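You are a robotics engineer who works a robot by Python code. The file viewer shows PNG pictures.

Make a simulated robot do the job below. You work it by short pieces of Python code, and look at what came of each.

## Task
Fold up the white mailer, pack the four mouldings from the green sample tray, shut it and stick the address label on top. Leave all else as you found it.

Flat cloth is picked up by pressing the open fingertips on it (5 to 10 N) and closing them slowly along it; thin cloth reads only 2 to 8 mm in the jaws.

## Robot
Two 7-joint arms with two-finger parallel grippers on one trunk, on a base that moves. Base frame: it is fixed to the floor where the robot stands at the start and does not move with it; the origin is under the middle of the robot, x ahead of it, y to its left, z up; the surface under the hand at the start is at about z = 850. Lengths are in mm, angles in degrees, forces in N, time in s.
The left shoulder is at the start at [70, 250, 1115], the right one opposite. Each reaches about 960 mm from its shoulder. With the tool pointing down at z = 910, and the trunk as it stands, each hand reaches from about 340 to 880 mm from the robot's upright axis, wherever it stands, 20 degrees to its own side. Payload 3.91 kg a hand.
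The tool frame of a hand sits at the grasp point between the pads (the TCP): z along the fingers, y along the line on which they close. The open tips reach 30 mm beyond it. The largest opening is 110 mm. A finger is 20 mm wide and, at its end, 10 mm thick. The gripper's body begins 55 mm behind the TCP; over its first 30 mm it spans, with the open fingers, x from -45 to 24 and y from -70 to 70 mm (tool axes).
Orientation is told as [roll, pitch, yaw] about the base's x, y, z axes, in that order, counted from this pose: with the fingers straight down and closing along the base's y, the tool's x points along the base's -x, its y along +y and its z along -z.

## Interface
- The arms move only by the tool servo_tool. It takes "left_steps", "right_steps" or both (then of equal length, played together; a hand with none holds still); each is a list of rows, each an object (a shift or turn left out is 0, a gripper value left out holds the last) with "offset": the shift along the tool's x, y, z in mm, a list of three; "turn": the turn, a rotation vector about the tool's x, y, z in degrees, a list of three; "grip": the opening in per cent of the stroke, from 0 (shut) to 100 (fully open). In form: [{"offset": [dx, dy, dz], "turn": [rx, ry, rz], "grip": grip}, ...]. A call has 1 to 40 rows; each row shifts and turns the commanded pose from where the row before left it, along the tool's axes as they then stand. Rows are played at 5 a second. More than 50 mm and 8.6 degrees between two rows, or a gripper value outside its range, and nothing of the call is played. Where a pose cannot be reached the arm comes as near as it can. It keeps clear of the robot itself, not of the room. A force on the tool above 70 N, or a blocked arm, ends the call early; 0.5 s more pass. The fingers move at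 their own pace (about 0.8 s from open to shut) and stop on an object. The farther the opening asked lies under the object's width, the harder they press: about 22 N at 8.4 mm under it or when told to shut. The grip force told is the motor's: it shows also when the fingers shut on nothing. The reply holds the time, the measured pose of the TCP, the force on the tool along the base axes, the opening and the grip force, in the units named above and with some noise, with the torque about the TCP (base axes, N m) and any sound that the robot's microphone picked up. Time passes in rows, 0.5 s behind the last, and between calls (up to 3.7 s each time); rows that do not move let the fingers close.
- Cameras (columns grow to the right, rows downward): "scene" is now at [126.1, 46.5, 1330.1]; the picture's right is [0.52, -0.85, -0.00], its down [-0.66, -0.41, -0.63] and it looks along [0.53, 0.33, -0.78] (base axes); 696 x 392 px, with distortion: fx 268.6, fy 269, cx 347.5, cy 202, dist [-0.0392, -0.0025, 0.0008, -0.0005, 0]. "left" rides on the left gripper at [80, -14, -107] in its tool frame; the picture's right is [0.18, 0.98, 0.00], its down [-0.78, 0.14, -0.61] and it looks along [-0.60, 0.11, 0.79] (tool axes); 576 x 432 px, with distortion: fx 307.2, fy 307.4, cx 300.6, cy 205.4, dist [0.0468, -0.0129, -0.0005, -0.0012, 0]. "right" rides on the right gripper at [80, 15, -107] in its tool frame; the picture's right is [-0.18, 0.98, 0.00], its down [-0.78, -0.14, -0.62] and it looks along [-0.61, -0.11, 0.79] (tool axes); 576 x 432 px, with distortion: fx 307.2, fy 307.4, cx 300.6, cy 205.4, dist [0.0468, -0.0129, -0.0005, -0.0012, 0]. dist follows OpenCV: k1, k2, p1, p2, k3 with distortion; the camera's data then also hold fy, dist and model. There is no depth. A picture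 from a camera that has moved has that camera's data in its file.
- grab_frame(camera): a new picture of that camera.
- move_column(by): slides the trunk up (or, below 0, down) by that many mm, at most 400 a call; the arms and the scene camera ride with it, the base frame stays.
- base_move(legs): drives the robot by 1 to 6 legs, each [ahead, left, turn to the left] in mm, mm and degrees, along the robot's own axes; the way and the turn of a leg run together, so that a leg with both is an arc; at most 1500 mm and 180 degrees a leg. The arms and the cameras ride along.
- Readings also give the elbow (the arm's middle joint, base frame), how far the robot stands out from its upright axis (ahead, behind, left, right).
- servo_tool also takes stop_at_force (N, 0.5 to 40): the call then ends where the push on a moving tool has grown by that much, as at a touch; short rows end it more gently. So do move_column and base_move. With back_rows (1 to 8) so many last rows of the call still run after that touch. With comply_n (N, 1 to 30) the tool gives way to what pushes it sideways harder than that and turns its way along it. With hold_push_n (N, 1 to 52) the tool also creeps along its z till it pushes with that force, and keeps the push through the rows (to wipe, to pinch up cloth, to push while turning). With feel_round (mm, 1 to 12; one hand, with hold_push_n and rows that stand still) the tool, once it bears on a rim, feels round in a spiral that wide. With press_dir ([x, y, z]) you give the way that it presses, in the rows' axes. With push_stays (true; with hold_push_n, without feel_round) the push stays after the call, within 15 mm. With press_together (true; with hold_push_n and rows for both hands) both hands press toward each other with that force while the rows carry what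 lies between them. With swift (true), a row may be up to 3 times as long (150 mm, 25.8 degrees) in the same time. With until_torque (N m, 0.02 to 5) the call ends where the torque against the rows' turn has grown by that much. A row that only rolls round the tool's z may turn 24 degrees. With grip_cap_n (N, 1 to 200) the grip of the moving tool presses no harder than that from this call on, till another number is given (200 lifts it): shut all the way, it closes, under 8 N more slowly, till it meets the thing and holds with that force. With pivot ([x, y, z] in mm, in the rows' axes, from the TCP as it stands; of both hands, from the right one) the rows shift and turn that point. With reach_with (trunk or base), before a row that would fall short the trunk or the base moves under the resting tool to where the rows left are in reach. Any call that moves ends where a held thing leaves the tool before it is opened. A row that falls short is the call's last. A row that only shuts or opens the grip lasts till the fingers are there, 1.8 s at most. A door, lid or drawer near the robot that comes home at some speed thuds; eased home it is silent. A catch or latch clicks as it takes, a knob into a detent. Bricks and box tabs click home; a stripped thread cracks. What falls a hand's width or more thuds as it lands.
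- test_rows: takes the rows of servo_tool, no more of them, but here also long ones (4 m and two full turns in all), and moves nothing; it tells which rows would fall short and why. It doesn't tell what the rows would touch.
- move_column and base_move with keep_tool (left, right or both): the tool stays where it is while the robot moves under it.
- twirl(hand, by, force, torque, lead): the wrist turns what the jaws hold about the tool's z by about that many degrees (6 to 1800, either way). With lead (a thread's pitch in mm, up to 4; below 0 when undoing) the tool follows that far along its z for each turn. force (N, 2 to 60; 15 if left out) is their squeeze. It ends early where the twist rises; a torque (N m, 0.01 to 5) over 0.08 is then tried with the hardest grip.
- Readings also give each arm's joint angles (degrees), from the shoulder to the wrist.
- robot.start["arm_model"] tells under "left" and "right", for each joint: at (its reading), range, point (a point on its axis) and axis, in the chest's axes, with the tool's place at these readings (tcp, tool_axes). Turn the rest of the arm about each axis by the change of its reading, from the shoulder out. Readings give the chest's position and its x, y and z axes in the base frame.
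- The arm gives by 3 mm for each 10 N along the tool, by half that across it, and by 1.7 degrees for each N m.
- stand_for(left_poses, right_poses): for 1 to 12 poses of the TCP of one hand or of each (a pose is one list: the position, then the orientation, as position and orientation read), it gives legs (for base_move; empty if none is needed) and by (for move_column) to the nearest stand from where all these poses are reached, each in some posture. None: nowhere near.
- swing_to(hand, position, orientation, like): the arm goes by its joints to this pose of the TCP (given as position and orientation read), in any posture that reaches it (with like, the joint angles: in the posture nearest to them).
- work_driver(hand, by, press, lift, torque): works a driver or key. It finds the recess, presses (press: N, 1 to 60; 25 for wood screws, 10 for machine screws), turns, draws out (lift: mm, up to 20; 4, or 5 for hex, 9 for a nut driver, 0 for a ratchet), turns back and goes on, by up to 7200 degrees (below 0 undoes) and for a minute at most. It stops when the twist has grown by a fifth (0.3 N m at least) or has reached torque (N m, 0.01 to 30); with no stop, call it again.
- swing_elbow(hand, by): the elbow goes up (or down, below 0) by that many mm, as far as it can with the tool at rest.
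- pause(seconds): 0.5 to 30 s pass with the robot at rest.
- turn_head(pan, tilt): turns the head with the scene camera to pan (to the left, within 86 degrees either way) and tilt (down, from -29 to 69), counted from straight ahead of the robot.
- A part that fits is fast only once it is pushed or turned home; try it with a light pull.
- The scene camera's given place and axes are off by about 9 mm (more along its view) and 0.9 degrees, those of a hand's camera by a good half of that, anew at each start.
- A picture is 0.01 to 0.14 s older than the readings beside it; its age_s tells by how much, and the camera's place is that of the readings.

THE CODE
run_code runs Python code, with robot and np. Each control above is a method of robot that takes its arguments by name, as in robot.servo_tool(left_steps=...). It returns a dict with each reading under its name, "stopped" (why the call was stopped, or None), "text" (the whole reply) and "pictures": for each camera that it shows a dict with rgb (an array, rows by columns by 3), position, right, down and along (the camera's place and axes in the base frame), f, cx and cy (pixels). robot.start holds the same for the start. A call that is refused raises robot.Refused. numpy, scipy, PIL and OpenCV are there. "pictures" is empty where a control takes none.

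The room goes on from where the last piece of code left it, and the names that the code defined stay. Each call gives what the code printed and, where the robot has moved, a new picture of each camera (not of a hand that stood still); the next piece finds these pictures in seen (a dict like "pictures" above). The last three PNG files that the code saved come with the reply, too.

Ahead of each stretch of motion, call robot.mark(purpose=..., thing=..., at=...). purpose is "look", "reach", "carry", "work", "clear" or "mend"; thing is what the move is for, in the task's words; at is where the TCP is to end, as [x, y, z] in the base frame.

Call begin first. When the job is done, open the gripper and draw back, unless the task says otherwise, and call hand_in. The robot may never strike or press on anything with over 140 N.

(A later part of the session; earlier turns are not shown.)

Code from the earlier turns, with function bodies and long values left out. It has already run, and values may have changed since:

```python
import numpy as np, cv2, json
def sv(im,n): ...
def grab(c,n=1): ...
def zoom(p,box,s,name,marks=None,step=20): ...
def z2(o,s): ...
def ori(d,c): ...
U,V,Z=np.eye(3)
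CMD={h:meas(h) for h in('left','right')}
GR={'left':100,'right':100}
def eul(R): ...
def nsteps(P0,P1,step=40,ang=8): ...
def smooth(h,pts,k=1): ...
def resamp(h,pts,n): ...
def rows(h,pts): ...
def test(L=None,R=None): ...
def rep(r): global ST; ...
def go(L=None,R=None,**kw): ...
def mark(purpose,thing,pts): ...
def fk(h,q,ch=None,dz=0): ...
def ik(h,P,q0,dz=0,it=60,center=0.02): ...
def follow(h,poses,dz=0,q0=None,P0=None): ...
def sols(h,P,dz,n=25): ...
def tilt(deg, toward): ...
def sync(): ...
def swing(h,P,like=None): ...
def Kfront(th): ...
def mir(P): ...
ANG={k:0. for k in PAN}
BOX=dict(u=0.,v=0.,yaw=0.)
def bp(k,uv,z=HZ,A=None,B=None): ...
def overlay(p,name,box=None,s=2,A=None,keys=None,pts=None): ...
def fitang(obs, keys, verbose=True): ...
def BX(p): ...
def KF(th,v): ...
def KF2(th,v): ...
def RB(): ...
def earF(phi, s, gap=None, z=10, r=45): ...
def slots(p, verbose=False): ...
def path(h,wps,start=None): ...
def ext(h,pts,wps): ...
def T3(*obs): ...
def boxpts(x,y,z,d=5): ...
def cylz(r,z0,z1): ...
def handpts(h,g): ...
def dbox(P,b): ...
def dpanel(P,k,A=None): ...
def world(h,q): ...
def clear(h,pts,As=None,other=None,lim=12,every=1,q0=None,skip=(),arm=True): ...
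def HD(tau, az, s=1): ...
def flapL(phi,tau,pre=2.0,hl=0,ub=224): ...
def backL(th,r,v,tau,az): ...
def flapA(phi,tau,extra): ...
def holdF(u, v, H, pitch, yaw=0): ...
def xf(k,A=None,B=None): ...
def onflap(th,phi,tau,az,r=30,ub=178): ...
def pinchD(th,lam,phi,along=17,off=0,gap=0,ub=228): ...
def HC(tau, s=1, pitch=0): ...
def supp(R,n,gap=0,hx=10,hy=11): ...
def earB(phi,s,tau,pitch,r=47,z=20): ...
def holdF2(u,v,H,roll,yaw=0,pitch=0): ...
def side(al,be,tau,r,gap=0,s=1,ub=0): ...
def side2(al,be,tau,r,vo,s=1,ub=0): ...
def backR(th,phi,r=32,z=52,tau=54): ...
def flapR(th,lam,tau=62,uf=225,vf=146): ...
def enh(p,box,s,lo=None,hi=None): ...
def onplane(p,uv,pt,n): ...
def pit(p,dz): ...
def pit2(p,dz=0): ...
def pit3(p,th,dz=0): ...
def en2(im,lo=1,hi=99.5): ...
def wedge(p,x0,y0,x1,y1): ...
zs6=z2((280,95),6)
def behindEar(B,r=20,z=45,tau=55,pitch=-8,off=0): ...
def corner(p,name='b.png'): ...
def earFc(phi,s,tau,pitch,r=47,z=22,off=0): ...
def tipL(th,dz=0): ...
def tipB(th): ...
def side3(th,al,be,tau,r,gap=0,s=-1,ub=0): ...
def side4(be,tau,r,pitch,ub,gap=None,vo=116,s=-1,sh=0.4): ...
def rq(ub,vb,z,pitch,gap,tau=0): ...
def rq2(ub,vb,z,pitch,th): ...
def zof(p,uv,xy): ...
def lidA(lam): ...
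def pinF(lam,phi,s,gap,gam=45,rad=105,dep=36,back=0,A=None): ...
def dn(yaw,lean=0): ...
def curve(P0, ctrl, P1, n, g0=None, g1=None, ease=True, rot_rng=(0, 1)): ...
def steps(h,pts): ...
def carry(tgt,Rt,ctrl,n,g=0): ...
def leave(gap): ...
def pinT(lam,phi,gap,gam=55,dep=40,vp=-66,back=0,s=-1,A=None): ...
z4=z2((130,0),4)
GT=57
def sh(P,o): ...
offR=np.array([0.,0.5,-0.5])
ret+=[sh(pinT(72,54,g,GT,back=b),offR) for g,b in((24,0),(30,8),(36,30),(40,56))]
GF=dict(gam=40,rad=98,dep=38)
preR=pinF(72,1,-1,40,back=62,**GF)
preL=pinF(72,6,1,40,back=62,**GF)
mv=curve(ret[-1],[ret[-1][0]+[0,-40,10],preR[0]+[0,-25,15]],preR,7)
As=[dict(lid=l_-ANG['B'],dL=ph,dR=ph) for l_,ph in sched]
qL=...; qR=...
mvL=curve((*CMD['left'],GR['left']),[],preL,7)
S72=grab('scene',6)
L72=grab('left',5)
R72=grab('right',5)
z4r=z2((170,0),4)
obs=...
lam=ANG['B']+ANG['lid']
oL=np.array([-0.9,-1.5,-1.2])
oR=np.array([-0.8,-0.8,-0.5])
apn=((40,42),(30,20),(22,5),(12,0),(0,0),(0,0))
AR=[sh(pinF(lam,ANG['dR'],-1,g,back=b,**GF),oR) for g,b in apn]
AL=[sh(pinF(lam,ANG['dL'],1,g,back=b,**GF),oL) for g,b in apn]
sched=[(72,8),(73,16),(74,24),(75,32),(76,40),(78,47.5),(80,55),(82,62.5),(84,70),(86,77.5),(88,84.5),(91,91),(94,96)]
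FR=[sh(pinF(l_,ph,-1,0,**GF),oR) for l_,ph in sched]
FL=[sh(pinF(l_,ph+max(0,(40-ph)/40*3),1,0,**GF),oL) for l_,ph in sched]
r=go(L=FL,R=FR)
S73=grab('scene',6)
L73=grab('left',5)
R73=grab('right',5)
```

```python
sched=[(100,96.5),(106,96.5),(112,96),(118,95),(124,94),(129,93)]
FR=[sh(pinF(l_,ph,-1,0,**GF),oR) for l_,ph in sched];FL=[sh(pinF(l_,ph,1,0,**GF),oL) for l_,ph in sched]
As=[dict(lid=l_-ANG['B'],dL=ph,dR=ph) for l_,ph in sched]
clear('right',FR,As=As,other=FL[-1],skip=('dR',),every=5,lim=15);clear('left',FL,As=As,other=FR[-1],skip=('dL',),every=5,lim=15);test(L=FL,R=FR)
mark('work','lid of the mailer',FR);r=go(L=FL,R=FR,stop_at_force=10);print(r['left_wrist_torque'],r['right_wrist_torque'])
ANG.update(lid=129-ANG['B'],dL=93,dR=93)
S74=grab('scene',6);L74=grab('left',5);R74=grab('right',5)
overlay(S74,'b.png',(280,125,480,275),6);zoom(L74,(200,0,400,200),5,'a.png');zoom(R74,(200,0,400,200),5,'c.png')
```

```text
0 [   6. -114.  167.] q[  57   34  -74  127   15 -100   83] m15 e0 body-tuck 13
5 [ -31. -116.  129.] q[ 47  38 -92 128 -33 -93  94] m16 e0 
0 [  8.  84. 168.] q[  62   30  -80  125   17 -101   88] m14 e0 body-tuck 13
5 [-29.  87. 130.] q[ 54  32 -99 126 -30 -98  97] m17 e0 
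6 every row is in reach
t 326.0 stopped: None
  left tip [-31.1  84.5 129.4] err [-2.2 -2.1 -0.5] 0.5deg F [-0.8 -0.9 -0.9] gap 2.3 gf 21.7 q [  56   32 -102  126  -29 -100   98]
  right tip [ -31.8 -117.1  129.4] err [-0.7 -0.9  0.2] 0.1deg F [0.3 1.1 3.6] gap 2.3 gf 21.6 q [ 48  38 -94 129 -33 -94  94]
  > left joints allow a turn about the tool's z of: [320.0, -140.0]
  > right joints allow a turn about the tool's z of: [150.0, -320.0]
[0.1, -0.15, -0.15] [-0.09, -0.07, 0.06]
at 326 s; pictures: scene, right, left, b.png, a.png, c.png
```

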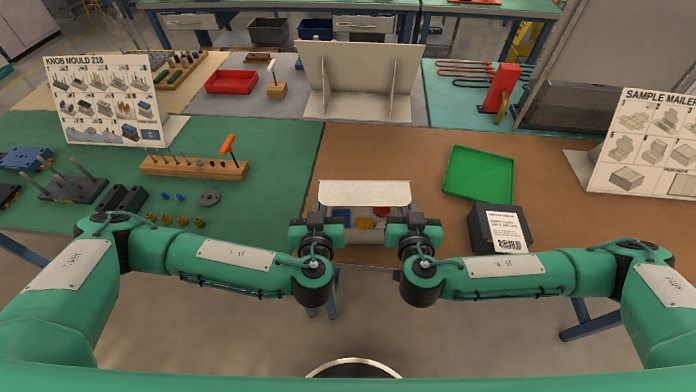

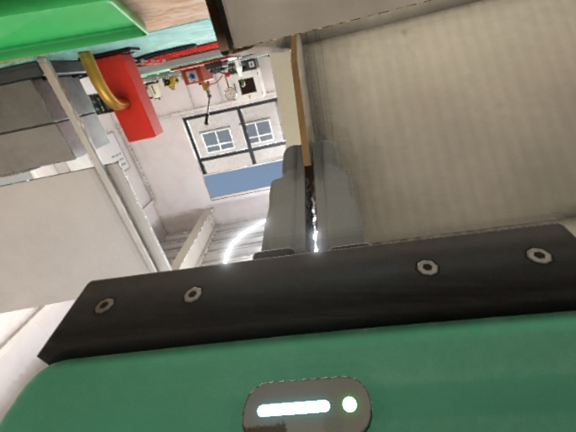

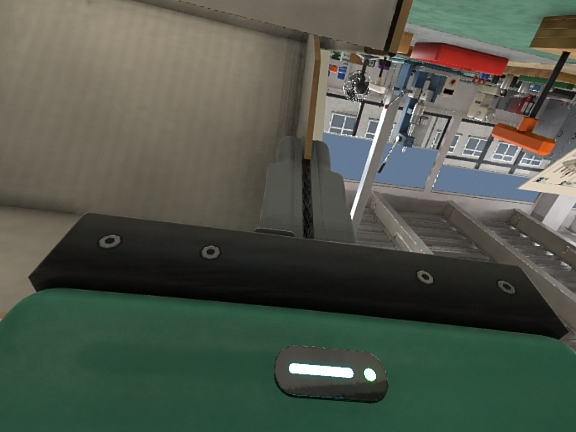

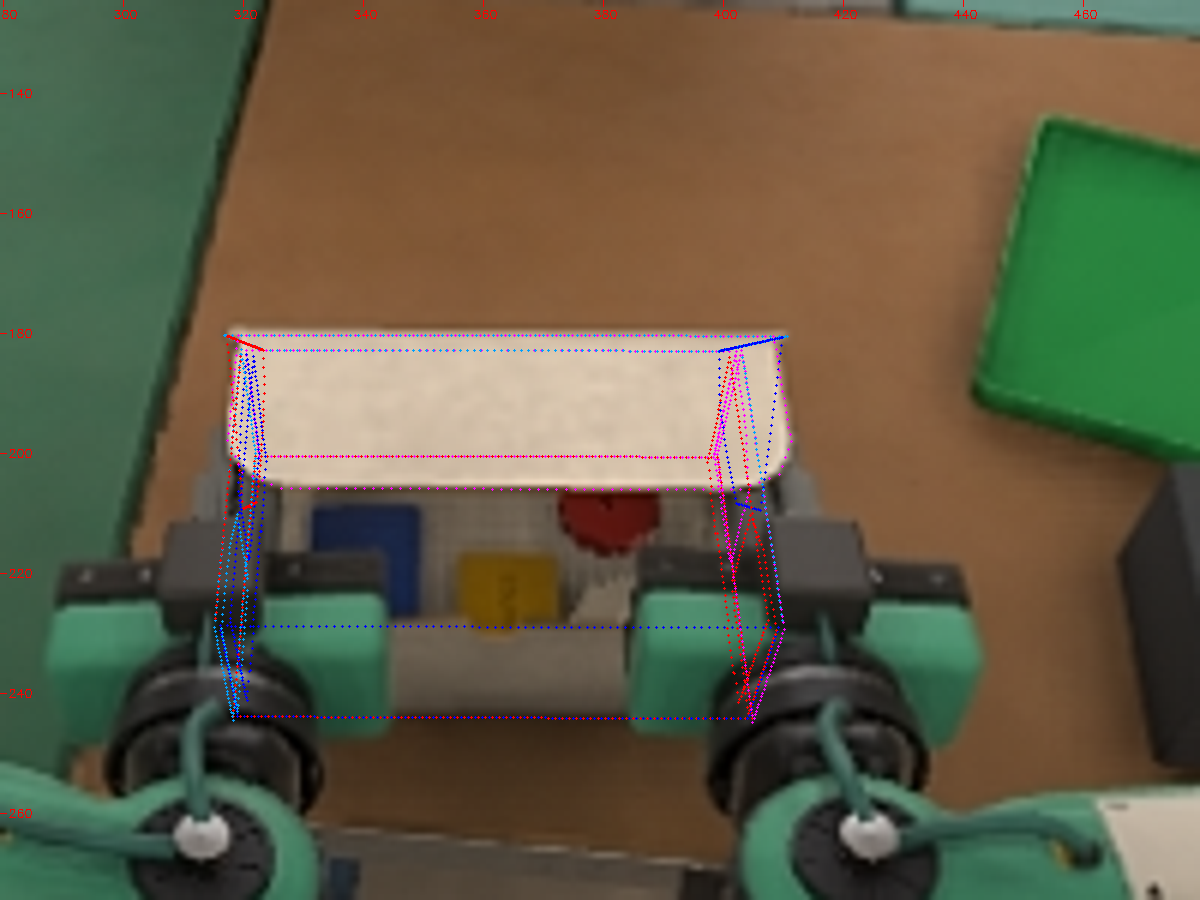

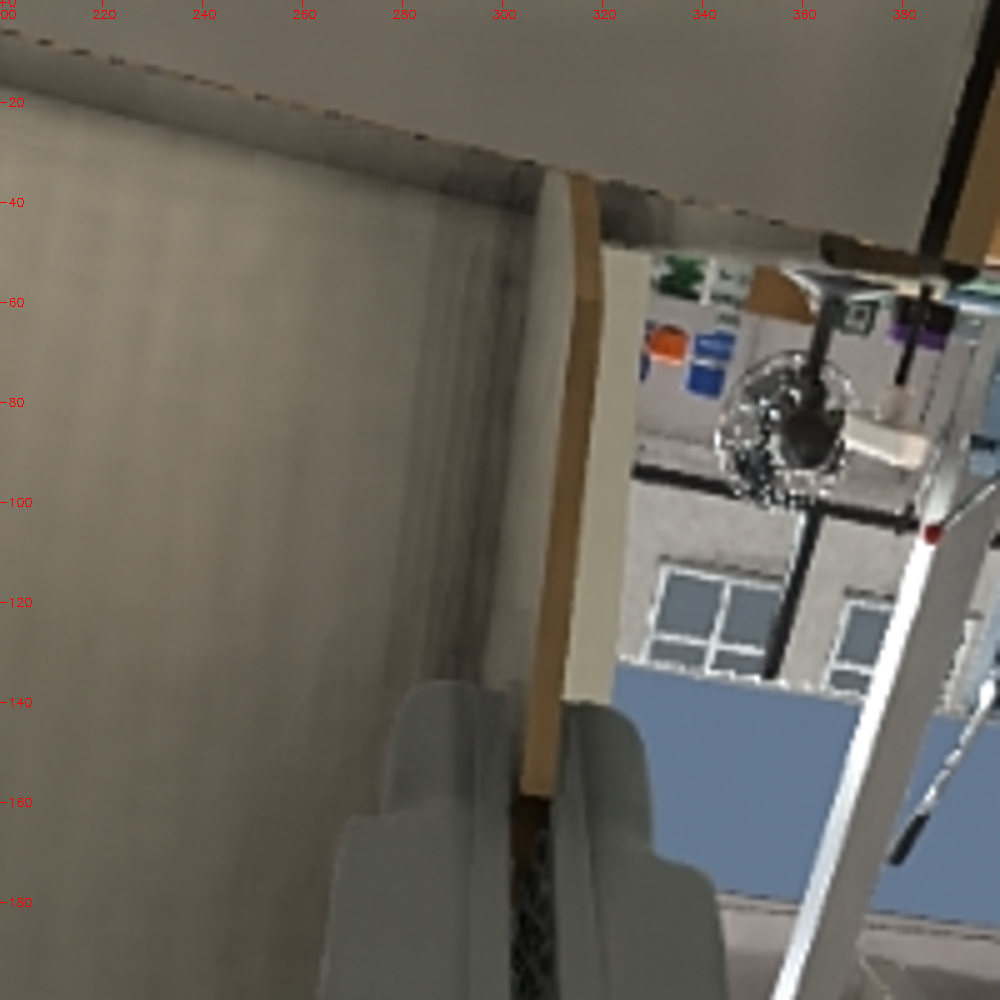

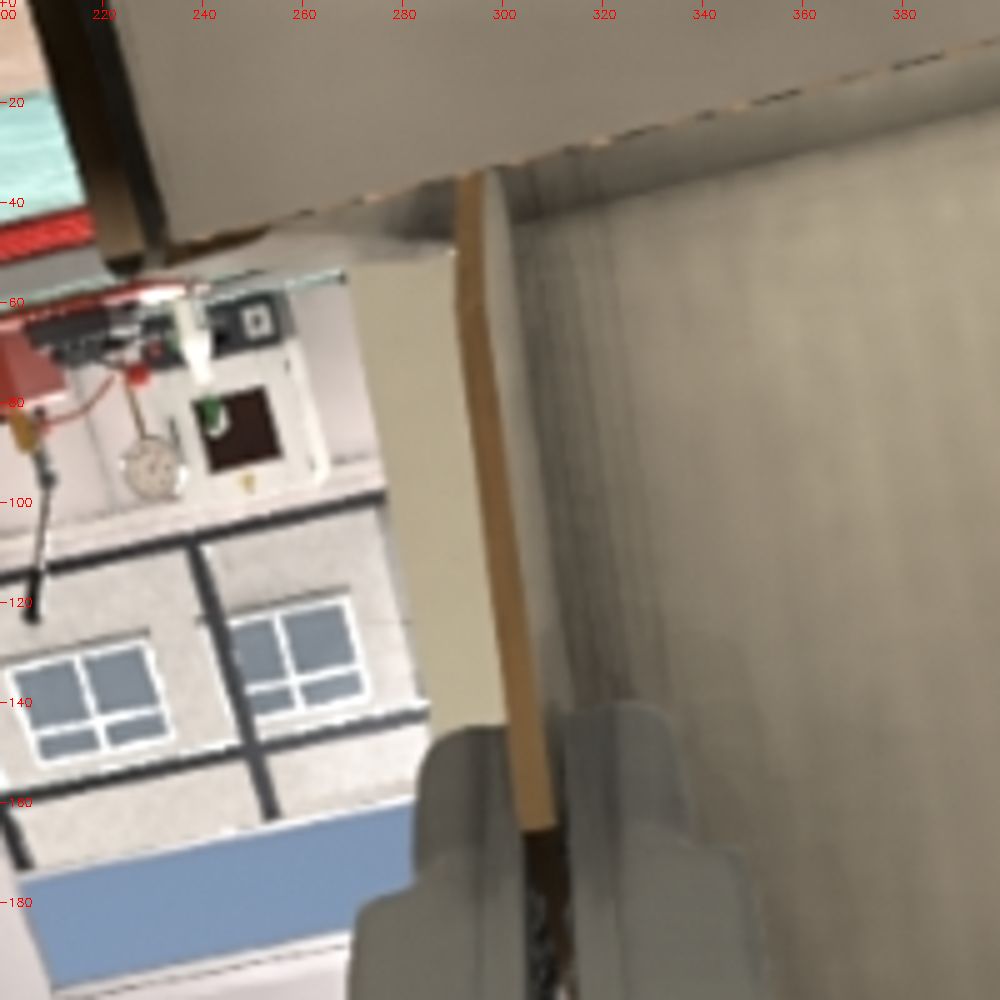

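```python
BOX['v']=-15.6;BOX['u']=-13.3
def strad(lam,rhoA,gap,a=45,lift=0,back=0,vb=0):
    A=lidA(lam);Rk,t=xf('lid',A);er,en=Rk[:,0],Rk[:,2];a_=np.radians(a);d=-np.sin(a_)*er+np.cos(a_)*en;y=np.cos(a_)*er+np.sin(a_)*en
    return (bp('lid',(146.7+rhoA,vb),-lift,A)+gap/2*y-back*d,ori(d,-Rk[:,1]),gap/1.1)
relR=[sh(pinF(129,ph,-1,g,back=b,**GF),oR) for ph,g,b in((92,18,0),(91,20,6),(91,20,28),(91,20,56),(91,20,84))]
S0_=strad(129,127,66,lift=1,back=36)
toS=curve(relR[-1],[relR[-1][0]+[-45,-5,25],(-130,-70,255),S0_[0]+[-5,0,25]],S0_,15,rot_rng=(0.05,.95))+[strad(129,127,66,lift=1,back=b) for b in(16,5,0)]
toS=[sh(p,oR) for p in toS]
steps('right',relR+toS);q=clear('right',relR+toS,every=2,lim=14);test(R=relR+toS)
print('left')
Rbk=RB()@ori(tilt(33,[-1,-0.5,0]),V)
BK=(BX([72.8+1.9+supp(Rbk,RB()@U),2,56]),Rbk,0)
relL=[sh(pinF(129,ph,1,g,back=b,**GF),oL) for ph,g,b in((92,18,0),(91,20,6),(91,20,28),(91,20,56))]
BK0=(BK[0]+[22,12,16],Rbk,0)
toB=curve(relL[-1],[relL[-1][0]+[-30,70,5],(30,215,160),(150,70,110)],BK0,19,rot_rng=(0.03,.92))+[(BK[0]+[8,4,5],Rbk,0),BK]
steps('left',relL+toB);q=clear('left',relL+toB,every=2,other=toS[-1],lim=14);test(L=relL+toB)
```

```text
right 23 max step 28.0 mm 8.7 deg
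0 [ -31. -116.  129.] q[ 48  38 -93 128 -33 -93  94] m16 e0 
2 [ -58. -116.  135.] q[ 46  39 -94 132 -35 -95  91] m12 e0 
4 [-113. -115.  145.] q[  41   38  -96  138  -42 -102   87] m6 e0 
6 [-131. -109.  170.] q[  43   40  -93  144  -32 -100   77] m0 e15 
8 [-129.  -94.  195.] q[ 52  41 -85 144  -5 -96  66] m0 e56 
10 [-118.  -77.  214.] q[ 62  41 -77 144  24 -92  55] m0 e35 
12 [-102.  -59.  227.] q[ 71  39 -73 140  49 -88  41] m4 e0 
14 [-85. -43. 232.] q[ 77  35 -74 129  69 -88  25] m15 e0 
16 [-67. -28. 232.] q[ 82  29 -76 116  82 -92   8] m23 e0 
18 [-50. -17. 224.] q[ 85  21 -80 102  92 -99  -7] m16 e0 
20 [-48. -14. 196.] q[ 84  21 -83 101  92 -97 -10] m18 e0 
22 [-49. -14. 181.] q[ 84  21 -85 101  91 -95 -10] m20 e0 fing-lid 3, fing-tuck 0
23 right hand would fall short: row 7, 8, 9, 10, 11, 12, 13, 14, 15, 16, 17, 18 (row 7: joint 4 at its end (1 is at the shoulder); short by 9.0 mm and 4.0 degrees; another posture of the arm reaches the last pose; with reach_with the robot looks for a place from which the rows are in reach)
left
left 25 max step 28.0 mm 7.3 deg
0 [-28.  88. 130.] q[  55   33 -101  126  -29  -98   98] m17 e0 
2 [-56.  88. 135.] q[  53   33 -101  130  -32 -101   95] m14 e0 
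4 [-87. 110. 142.] q[  51   38 -101  137  -33 -100   93] m7 e0 
6 [-60. 143. 145.] q[ 59  52 -99 140 -17 -77  89] m4 e0 
8 [-20. 151. 143.] q[ 70  58 -99 134   4 -56  78] m10 e0 
10 [ 19. 144. 138.] q[  82   56 -104  124   31  -40   58] m20 e0 
12 [ 52. 127. 129.] q[  95   48 -115  112   67  -30   29] m32 e0 
14 [ 78. 104. 119.] q[  95   40 -114   98  103  -36   -8] m33 e0 
16 [ 96.  77. 108.] q[  90   32 -107   82  117  -53  -27] m40 e0 
18 [106.  49.  96.] q[  86   21 -104   65  122  -71  -40] m42 e0 
20 [105.  21.  84.] q[  83    8 -102   44  124  -88  -51] m27 e0 
22 [94. -3. 72.] q[  81    3 -101   40  122  -91  -53] m24 e0 
24 [ 72. -15.  56.] q[  79    5 -100   46  120  -88  -49] m27 e0 fing-B 2
25 every row is in reach
at 326 s; pictures: scene
```

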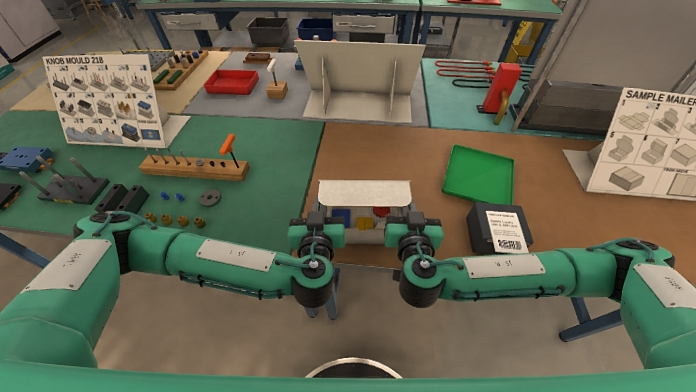

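```python
relR=[sh(pinF(129,ph,-1,g,back=b,**GF),oR) for ph,g,b in((92,18,0),(91,20,6),(91,20,26),(91,20,46))]
toS=curve(relR[-1],[relR[-1][0]+[5,-65,0],(-30,-175,250),S0_[0]+[0,-25,35]],S0_,17,rot_rng=(0.05,.92))+[strad(129,127,66,lift=1,back=b) for b in(16,5,0)]
toS=[sh(p,oR) for p in toS]
steps('right',relR+toS);qS=clear('right',relR+toS,every=1,lim=14);test(R=relR+toS)
relL=[sh(pinF(129,ph,1,g,back=b,**GF),oL) for ph,g,b in((92,18,0),(91,20,6),(91,20,26),(91,20,46))]
toB=curve(relL[-1],[relL[-1][0]+[0,70,0],(50,200,150),(140,70,105)],BK0,18,rot_rng=(0.05,.95))+[(BK[0]+[8,4,5],Rbk,0),BK]
steps('left',relL+toB);q=clear('left',relL+toB,every=2,other=toS[-1],lim=14);test(L=relL+toB)
fut=[strad(129,103,47),strad(140,103,47),strad(150,103,47),strad(161,103,47),strad(170,103,70,a=38),strad(180,103,70,a=30)]
clear('right',fut,As=[dict(lid=l_-ANG['B'],tuck=t_) for l_,t_ in((129,110),(140,110),(150,110),(161,108),(170,100),(180,90))],q0=qS,other=BK,skip=('lid','tuck'))
```

```text
right 24 max step 20.0 mm 8.0 deg
0 [ -31. -116.  129.] q[ 48  38 -93 128 -33 -93  94] m16 e0 
1 [ -37. -117.  130.] q[ 48  39 -93 129 -33 -93  93] m15 e0 
2 [ -56. -116.  134.] q[ 46  39 -94 132 -35 -95  91] m12 e0 
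3 [ -76. -116.  138.] q[ 45  38 -94 134 -37 -97  90] m10 e0 
4 [ -73. -131.  142.] q[ 45  42 -93 136 -36 -95  90] m8 e0 
5 [ -68. -144.  151.] q[ 49  47 -92 139 -27 -88  85] m5 e0 
6 [ -63. -151.  164.] q[ 53  52 -91 142 -16 -82  80] m2 e0 
7 [ -58. -151.  179.] q[ 59  54 -89 143  -3 -77  73] m1 e0 
8 [ -53. -146.  193.] q[ 65  55 -88 143  10 -74  66] m1 e0 
9 [ -50. -138.  205.] q[ 71  55 -87 141  23 -71  58] m3 e0 
10 [ -47. -127.  214.] q[ 77  54 -86 139  36 -70  50] m5 e0 
11 [ -45. -116.  222.] q[ 81  51 -86 136  48 -70  42] m8 e0 
12 [ -44. -103.  227.] q[ 85  48 -86 133  58 -71  34] m11 e0 
13 [-44. -91. 231.] q[ 88  45 -87 128  67 -73  26] m16 e0 
14 [-43. -78. 234.] q[ 90  41 -87 124  75 -75  19] m20 e0 
15 [-43. -66. 234.] q[ 91  38 -87 119  82 -78  12] m25 e0 
16 [-44. -54. 234.] q[ 93  33 -88 114  88 -81   5] m30 e0 
17 [-44. -42. 232.] q[ 93  29 -89 109  93 -85  -1] m30 e0 
18 [-45. -32. 229.] q[ 94  25 -90 104  97 -89  -7] m26 e0 
19 [-45. -22. 223.] q[ 94  22 -91 101  99 -91 -11] m24 e0 
20 [-46. -14. 216.] q[ 93  21 -91 100  99 -91 -11] m24 e0 
21 [-48. -14. 196.] q[ 92  21 -93 101  97 -89 -10] m26 e0 
22 [-49. -14. 186.] q[ 91  21 -93 101  97 -88 -10] m27 e0 fing-tuck 5
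23 [-49. -14. 181.] q[ 91  21 -94 101  96 -88 -10] m27 e0 fing-lid 3, fing-tuck 0
24 every row is in reach
left 24 max step 24.4 mm 7.6 deg
0 [-28.  88. 130.] q[  55   33 -101  126  -29  -98   98] m17 e0 
2 [-54.  88. 135.] q[  53   33 -101  130  -32 -101   95] m14 e0 
4 [-69. 110. 139.] q[  51   37 -100  134  -34  -99   94] m10 e0 
6 [-39. 139. 139.] q[ 59  50 -99 136 -18 -77  90] m8 e0 
8 [  1. 146. 136.] q[ 69  56 -99 131   3 -55  79] m13 e0 
10 [ 38. 137. 130.] q[  82   54 -105  121   30  -39   59] m23 e0 
12 [ 68. 117. 121.] q[  96   45 -118  108   68  -27   29] m29 e0 
14 [ 89.  91. 111.] q[  95   37 -115   94  106  -36  -10] m32 e0 
16 [101.  63. 100.] q[  89   29 -108   79  118  -54  -29] m39 e0 
18 [105.  35.  88.] q[  85   18 -104   61  123  -72  -41] m41 e0 
20 [100.   9.  77.] q[  82    4 -103   40  124  -91  -53] m24 e0 
22 [ 80. -11.  61.] q[  80    4 -102   44  122  -89  -50] m26 e0 
23 [ 72. -15.  56.] q[  80    5 -101   46  121  -88  -49] m27 e0 fing-B 2
24 every row is in reach
0 [-26. -15. 160.] q[ 90  20 -95  96  95 -86 -14] m29 e0 
1 [-41. -15. 142.] q[ 90  21 -99 106  83 -81  -4] m34 e0 
2 [-50. -15. 123.] q[  90   21 -103  113   70  -79    6] m31 e0 
3 [-57. -15. 101.] q[  89   20 -108  119   54  -80   16] m25 e0 
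4 [-71. -15.  79.] q[  86   19 -111  120   48  -82   20] m24 e0 
5 [-72. -15.  60.] q[  84   18 -112  120   44  -82   22] m24 e0
at 326 s; pictures: scene
```

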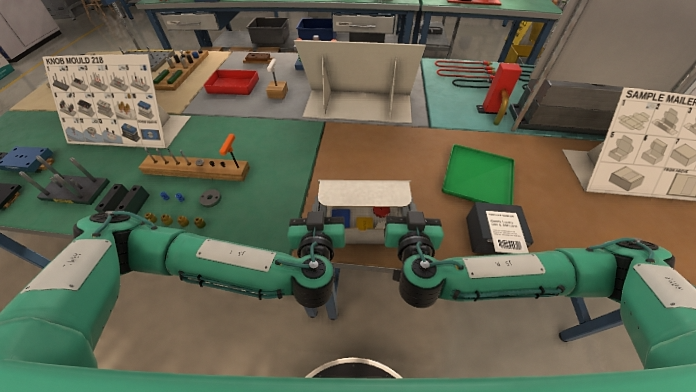

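```python
import inspect
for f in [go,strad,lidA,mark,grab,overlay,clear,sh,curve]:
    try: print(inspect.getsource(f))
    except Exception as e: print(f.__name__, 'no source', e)
print(ANG,BOX)
print(GR)
for nm in ['relR','toS','relL','toB']:
    P=globals()[nm]
    print(nm,len(P))
    for p in P: print('  ',np.round(p[0],1),np.round(p[1][:,2],2),np.round(p[1][:,1],2),round(p[2],1))
ps=grab('scene',3); sv(ps,'s.png') if True else None
```

```text
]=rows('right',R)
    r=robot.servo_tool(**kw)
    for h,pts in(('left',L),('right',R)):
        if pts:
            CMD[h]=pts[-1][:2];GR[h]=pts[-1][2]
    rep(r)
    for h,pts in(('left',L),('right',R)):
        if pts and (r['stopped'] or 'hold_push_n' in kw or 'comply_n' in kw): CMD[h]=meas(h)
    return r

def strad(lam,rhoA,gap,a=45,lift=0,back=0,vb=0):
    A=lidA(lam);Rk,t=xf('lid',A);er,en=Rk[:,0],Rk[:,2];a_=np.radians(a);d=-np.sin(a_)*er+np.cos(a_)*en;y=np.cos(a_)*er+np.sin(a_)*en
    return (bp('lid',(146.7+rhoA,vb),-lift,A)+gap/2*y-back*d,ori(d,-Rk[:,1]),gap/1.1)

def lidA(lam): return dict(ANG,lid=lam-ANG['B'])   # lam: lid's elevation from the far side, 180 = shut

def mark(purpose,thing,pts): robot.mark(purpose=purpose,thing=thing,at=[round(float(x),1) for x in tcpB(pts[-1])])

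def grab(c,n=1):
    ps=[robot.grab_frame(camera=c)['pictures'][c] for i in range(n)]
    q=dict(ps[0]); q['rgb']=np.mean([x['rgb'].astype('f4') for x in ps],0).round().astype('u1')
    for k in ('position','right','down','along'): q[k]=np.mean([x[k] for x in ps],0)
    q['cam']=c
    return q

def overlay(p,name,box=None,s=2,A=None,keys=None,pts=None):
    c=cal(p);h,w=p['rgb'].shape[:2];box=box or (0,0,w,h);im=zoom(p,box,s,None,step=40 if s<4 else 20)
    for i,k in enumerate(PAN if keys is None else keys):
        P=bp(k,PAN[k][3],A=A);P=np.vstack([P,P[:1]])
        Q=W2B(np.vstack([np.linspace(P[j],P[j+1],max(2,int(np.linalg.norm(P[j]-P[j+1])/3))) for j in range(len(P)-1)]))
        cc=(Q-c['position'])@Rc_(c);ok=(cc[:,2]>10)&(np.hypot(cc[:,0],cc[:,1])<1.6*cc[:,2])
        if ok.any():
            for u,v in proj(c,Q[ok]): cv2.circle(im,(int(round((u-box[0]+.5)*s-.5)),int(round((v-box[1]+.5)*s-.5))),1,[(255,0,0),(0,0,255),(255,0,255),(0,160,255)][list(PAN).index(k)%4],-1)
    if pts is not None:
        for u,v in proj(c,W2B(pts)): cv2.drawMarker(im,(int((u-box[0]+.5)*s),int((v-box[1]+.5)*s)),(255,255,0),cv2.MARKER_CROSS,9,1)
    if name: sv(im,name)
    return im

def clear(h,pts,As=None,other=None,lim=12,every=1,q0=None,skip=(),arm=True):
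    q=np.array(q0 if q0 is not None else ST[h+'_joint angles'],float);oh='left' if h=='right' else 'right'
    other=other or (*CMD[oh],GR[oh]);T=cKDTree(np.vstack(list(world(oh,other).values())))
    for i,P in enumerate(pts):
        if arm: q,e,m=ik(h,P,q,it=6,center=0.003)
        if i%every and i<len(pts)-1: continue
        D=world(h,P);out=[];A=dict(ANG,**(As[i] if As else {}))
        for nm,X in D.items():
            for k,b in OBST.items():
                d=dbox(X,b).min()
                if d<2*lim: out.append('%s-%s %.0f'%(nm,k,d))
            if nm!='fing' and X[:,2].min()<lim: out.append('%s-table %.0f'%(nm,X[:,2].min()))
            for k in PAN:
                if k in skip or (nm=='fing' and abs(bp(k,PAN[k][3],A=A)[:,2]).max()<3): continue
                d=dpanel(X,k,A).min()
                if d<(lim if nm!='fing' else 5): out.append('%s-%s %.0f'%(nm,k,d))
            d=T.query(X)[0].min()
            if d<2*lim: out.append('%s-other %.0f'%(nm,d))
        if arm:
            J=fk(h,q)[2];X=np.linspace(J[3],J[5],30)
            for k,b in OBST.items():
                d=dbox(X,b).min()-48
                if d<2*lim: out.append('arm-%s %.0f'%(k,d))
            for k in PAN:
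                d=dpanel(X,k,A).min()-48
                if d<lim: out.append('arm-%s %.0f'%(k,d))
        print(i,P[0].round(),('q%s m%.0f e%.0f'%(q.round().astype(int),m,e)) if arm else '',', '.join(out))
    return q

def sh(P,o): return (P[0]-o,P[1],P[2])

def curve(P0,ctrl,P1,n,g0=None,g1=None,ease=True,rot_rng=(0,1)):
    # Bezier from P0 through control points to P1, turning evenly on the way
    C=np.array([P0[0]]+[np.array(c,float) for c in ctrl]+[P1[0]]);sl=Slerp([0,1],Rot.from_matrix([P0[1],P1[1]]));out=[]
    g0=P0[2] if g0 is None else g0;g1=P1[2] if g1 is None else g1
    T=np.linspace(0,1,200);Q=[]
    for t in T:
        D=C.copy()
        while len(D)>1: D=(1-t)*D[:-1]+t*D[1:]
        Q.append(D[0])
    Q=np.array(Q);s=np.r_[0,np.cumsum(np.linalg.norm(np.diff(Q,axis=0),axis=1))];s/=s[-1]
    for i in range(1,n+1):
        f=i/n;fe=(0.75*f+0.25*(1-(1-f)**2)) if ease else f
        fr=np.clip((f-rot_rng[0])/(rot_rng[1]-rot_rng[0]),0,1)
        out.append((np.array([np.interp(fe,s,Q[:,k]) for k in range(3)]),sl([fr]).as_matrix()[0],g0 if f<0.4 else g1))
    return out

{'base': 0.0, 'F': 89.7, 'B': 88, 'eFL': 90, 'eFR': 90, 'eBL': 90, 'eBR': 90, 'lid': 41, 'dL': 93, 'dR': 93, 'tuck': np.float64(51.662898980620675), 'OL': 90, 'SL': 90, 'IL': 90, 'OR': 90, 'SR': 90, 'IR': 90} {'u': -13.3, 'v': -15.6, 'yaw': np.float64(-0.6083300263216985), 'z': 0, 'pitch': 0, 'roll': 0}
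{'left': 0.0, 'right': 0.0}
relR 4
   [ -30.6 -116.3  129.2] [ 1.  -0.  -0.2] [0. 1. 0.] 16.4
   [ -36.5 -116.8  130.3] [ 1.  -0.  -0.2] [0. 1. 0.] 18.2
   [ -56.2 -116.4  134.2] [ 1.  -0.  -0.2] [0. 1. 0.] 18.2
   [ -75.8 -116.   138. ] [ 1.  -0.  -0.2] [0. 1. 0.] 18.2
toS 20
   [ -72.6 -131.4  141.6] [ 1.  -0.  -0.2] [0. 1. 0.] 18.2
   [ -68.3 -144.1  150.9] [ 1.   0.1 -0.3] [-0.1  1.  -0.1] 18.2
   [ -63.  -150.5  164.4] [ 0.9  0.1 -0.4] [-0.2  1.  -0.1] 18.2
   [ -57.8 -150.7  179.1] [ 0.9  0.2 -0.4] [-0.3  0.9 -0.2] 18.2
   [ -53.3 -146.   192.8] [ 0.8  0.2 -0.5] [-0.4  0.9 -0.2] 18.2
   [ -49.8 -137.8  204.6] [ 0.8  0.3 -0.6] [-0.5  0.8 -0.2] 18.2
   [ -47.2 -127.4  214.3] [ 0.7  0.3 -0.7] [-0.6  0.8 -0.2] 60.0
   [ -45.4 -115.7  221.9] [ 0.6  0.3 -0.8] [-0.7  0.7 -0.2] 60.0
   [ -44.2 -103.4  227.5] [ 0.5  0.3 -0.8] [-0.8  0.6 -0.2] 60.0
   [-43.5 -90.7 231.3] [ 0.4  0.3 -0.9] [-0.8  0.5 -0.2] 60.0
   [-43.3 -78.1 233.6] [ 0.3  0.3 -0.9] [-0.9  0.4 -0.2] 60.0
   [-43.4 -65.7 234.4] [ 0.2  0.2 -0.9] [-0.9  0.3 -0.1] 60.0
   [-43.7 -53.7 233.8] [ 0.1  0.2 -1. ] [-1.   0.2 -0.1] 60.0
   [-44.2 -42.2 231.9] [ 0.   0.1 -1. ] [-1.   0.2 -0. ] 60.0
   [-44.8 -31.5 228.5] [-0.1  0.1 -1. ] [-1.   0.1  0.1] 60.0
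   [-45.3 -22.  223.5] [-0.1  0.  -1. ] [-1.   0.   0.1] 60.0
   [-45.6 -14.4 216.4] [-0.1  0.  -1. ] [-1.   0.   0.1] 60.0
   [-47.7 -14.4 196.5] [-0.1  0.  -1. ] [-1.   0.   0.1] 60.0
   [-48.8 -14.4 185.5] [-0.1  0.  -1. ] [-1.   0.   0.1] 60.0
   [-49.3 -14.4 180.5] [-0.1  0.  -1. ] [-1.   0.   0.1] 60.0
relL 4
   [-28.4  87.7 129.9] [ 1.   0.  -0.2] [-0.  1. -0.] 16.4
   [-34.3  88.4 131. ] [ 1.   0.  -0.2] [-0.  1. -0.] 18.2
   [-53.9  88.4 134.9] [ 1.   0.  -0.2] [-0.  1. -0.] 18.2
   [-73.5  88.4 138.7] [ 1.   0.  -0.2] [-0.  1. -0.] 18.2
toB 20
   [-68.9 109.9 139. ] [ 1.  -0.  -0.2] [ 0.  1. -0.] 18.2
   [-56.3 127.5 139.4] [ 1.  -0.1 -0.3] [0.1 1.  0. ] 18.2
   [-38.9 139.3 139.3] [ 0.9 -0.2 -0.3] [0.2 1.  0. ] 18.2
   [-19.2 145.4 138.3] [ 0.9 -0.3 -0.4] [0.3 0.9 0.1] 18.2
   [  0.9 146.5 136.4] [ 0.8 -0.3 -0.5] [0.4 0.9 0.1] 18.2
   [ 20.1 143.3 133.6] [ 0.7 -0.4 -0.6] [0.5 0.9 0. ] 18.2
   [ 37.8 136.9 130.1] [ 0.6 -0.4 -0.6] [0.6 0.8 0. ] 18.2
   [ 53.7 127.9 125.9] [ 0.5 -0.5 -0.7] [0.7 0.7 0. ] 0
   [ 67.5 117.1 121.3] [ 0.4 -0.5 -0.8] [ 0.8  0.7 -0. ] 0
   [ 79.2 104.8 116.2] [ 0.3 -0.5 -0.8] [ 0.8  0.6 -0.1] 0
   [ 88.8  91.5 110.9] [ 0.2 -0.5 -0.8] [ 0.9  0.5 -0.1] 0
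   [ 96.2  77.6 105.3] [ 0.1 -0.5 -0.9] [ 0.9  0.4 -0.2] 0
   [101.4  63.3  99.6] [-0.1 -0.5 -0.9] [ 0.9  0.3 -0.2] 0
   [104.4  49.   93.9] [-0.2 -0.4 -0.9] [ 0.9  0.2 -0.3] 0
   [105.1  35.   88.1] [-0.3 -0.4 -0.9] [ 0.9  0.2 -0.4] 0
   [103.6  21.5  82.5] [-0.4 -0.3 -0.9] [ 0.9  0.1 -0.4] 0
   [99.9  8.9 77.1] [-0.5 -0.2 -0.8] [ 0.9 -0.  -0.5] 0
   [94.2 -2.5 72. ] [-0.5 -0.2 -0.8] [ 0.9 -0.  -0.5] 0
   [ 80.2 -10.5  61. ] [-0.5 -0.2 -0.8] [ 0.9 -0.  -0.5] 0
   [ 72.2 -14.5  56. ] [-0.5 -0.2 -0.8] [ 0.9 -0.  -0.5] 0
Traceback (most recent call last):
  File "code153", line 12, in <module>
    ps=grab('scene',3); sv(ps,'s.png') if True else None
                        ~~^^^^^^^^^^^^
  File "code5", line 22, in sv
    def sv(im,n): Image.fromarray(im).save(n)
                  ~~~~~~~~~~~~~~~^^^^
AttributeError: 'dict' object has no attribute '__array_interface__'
at 326 s; pictures: none, as the robot has not moved
```

```python
ps=grab('scene',3); pl=grab('left',3); pr=grab('right',3)
overlay(ps,'s.png',s=2); overlay(pl,'l.png',s=2); overlay(pr,'r.png',s=2)
```

```text
at 326 s; pictures: s.png, l.png, r.png
```

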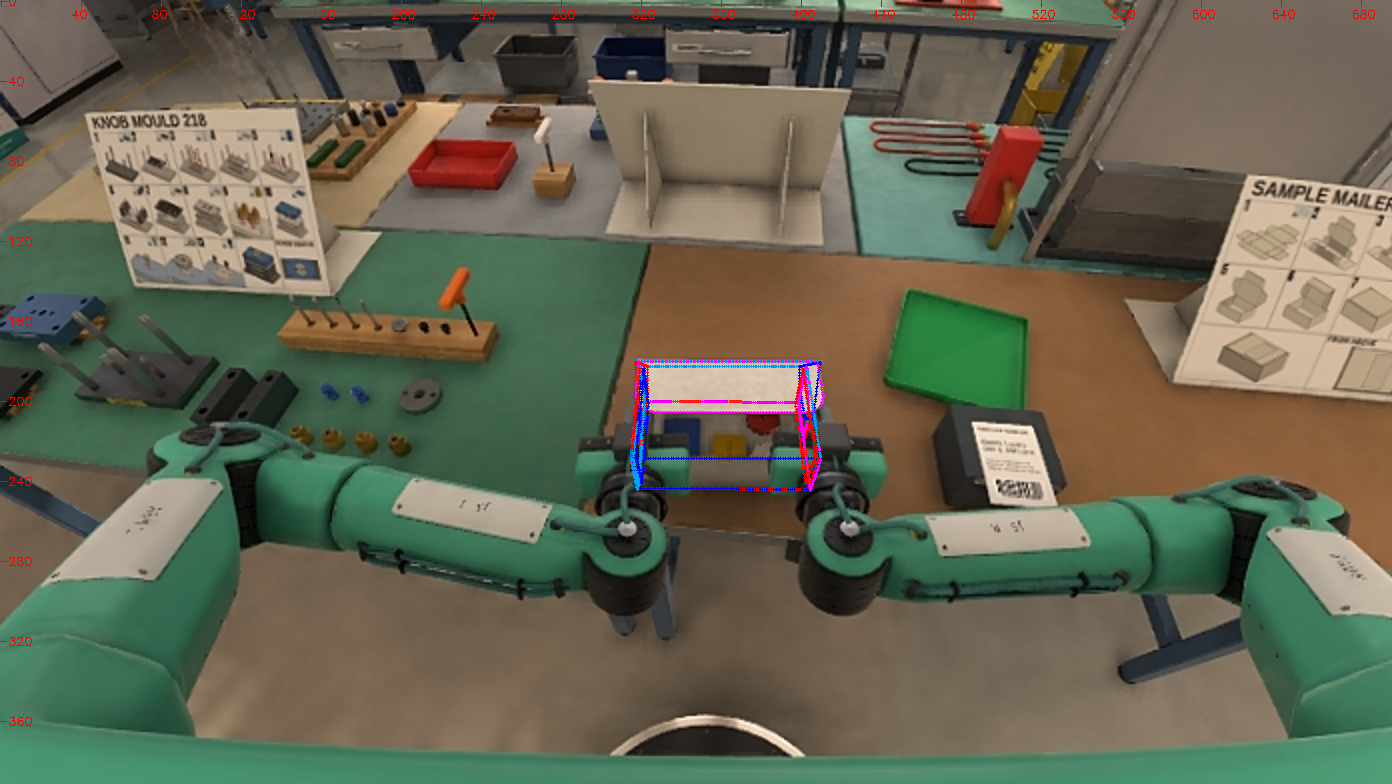

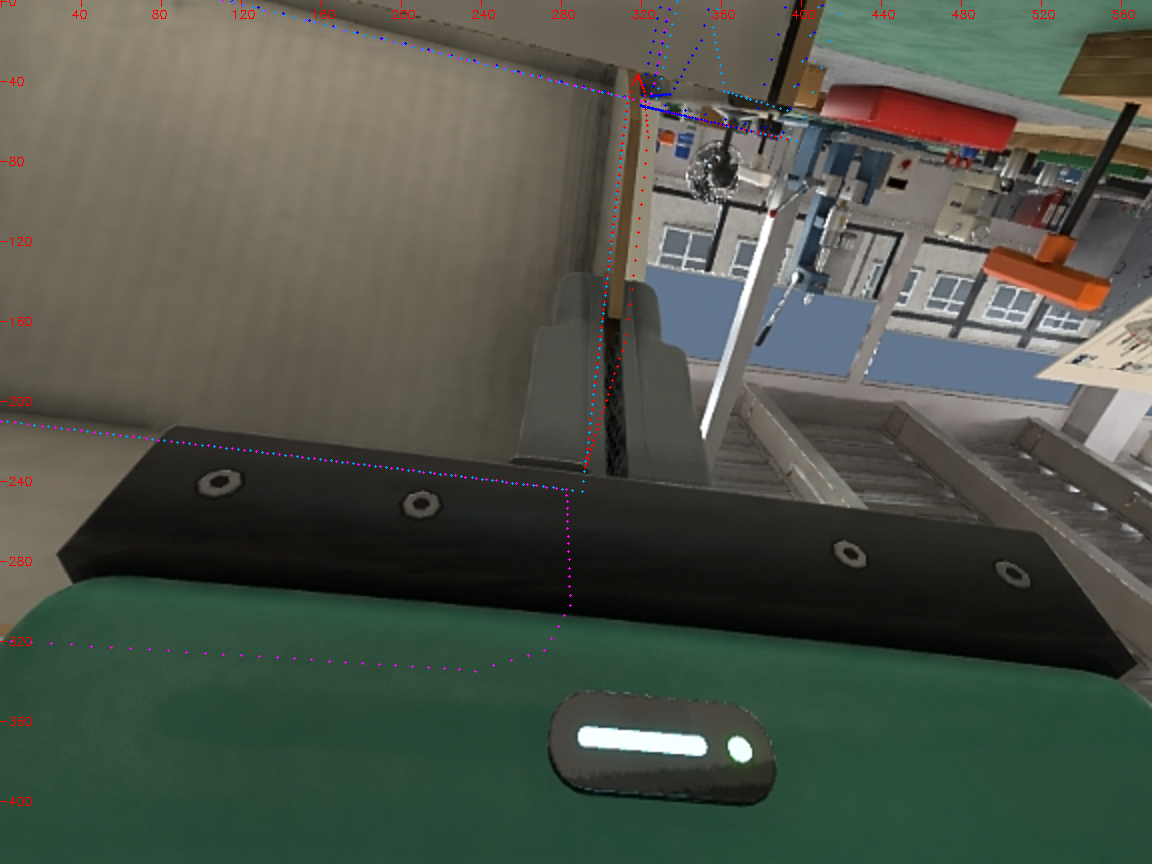

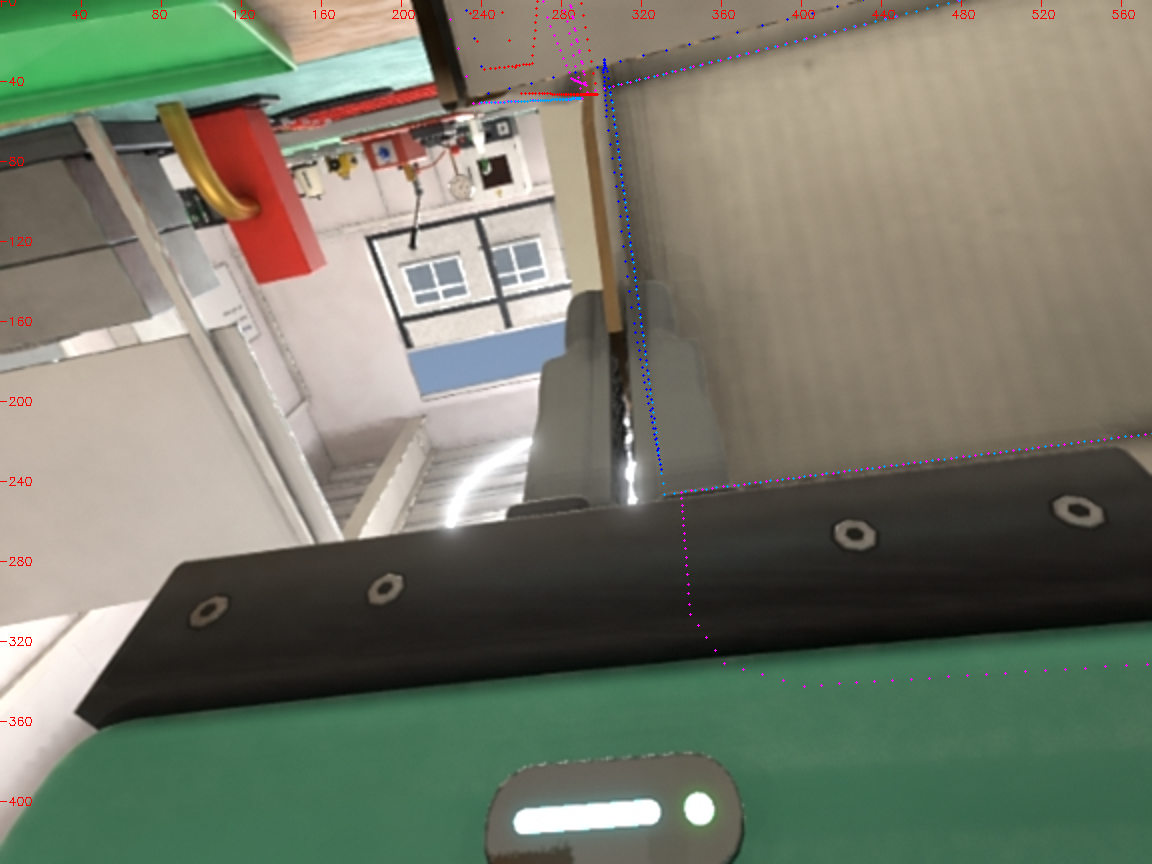

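```python
steps('right',relR+toS)
clear('right',relR+toS,every=2)
test(R=relR+toS)
```

```text
right 24 max step 20.0 mm 8.0 deg
0 [ -31. -116.  129.] q[ 48  38 -93 128 -33 -93  94] m16 e0 
2 [ -56. -116.  134.] q[ 46  39 -94 132 -35 -95  91] m12 e0 
4 [ -73. -131.  142.] q[ 45  42 -93 136 -36 -95  90] m8 e0 
6 [ -63. -151.  164.] q[ 53  52 -91 142 -16 -82  80] m2 e0 
8 [ -53. -146.  193.] q[ 65  55 -88 143  10 -74  66] m1 e0 
10 [ -47. -127.  214.] q[ 77  54 -86 139  36 -70  50] m5 e0 
12 [ -44. -103.  227.] q[ 85  48 -86 133  58 -71  34] m11 e0 
14 [-43. -78. 234.] q[ 90  41 -87 124  75 -75  19] m20 e0 
16 [-44. -54. 234.] q[ 93  33 -88 114  88 -81   5] m30 e0 
18 [-45. -32. 229.] q[ 94  25 -90 104  97 -89  -7] m26 e0 
20 [-46. -14. 216.] q[ 93  21 -91 100  99 -91 -11] m24 e0 
22 [-49. -14. 186.] q[ 91  21 -93 101  97 -88 -10] m27 e0 fing-tuck 5
23 [-49. -14. 181.] q[ 91  21 -94 101  96 -88 -10] m27 e0 fing-lid 3, fing-tuck 0
24 every row is in reach
at 326 s; pictures: scene
```

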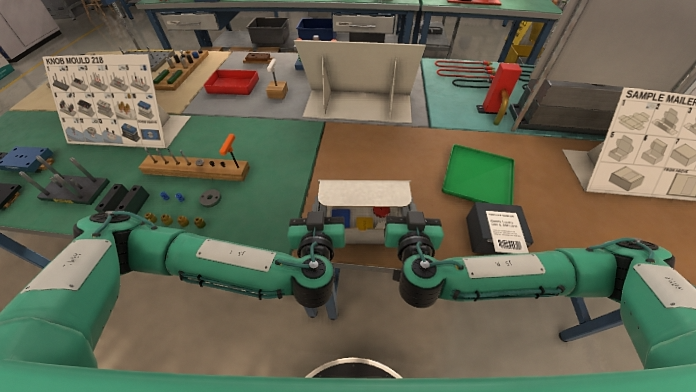

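```python
mark('clear','white mailer: right dust flap',relR)
r=go(R=relR)
mark('reach','white mailer: tuck flap',toS)
r=go(R=toS[:-2])
ps=grab('scene',3); pl=grab('left',3); pr=grab('right',3)
overlay(ps,'s.png',box=(260,130,460,290),s=5); overlay(pl,'l.png',s=2); overlay(pr,'r.png',s=2)
```

```text
t 327.3 stopped: None
  left tip [-30.9  84.5 129.8] err [-2.  -2.  -0.1] 0.4deg F [-1.3  0.4  1.6] gap 2.3 gf 21.8 q [  56   32 -101  126  -29 -100   98]
  right tip [ -76.8 -117.4  136.1] err [-1.  -1.4 -1.9] 0.4deg F [0.5 0.2 0.5] gap 20.4 gf 0.1 q [ 47  39 -97 134 -37 -99  92]
  > right joints allow a turn about the tool's z of: [150.0, -300.0]
t 331.2 stopped: None
  left tip [-29.8  84.6 129.1] err [-0.9 -1.9 -0.8] 0.4deg F [0.5 0.2 1.3] gap 2.3 gf 21.8 q [  56   31 -101  127  -29 -100   98]
  right tip [-49.1 -15.8 195.9] err [-1.5 -1.3 -0.6] 0.3deg F [0.9 0.  0.2] gap 65.9 gf 0.0 q [ 94  21 -95 102  99 -87 -10]
  > right joints allow a turn about the tool's z of: [210.0, -160.0]
at 331 s; pictures: scene, right, s.png, l.png, r.png
```

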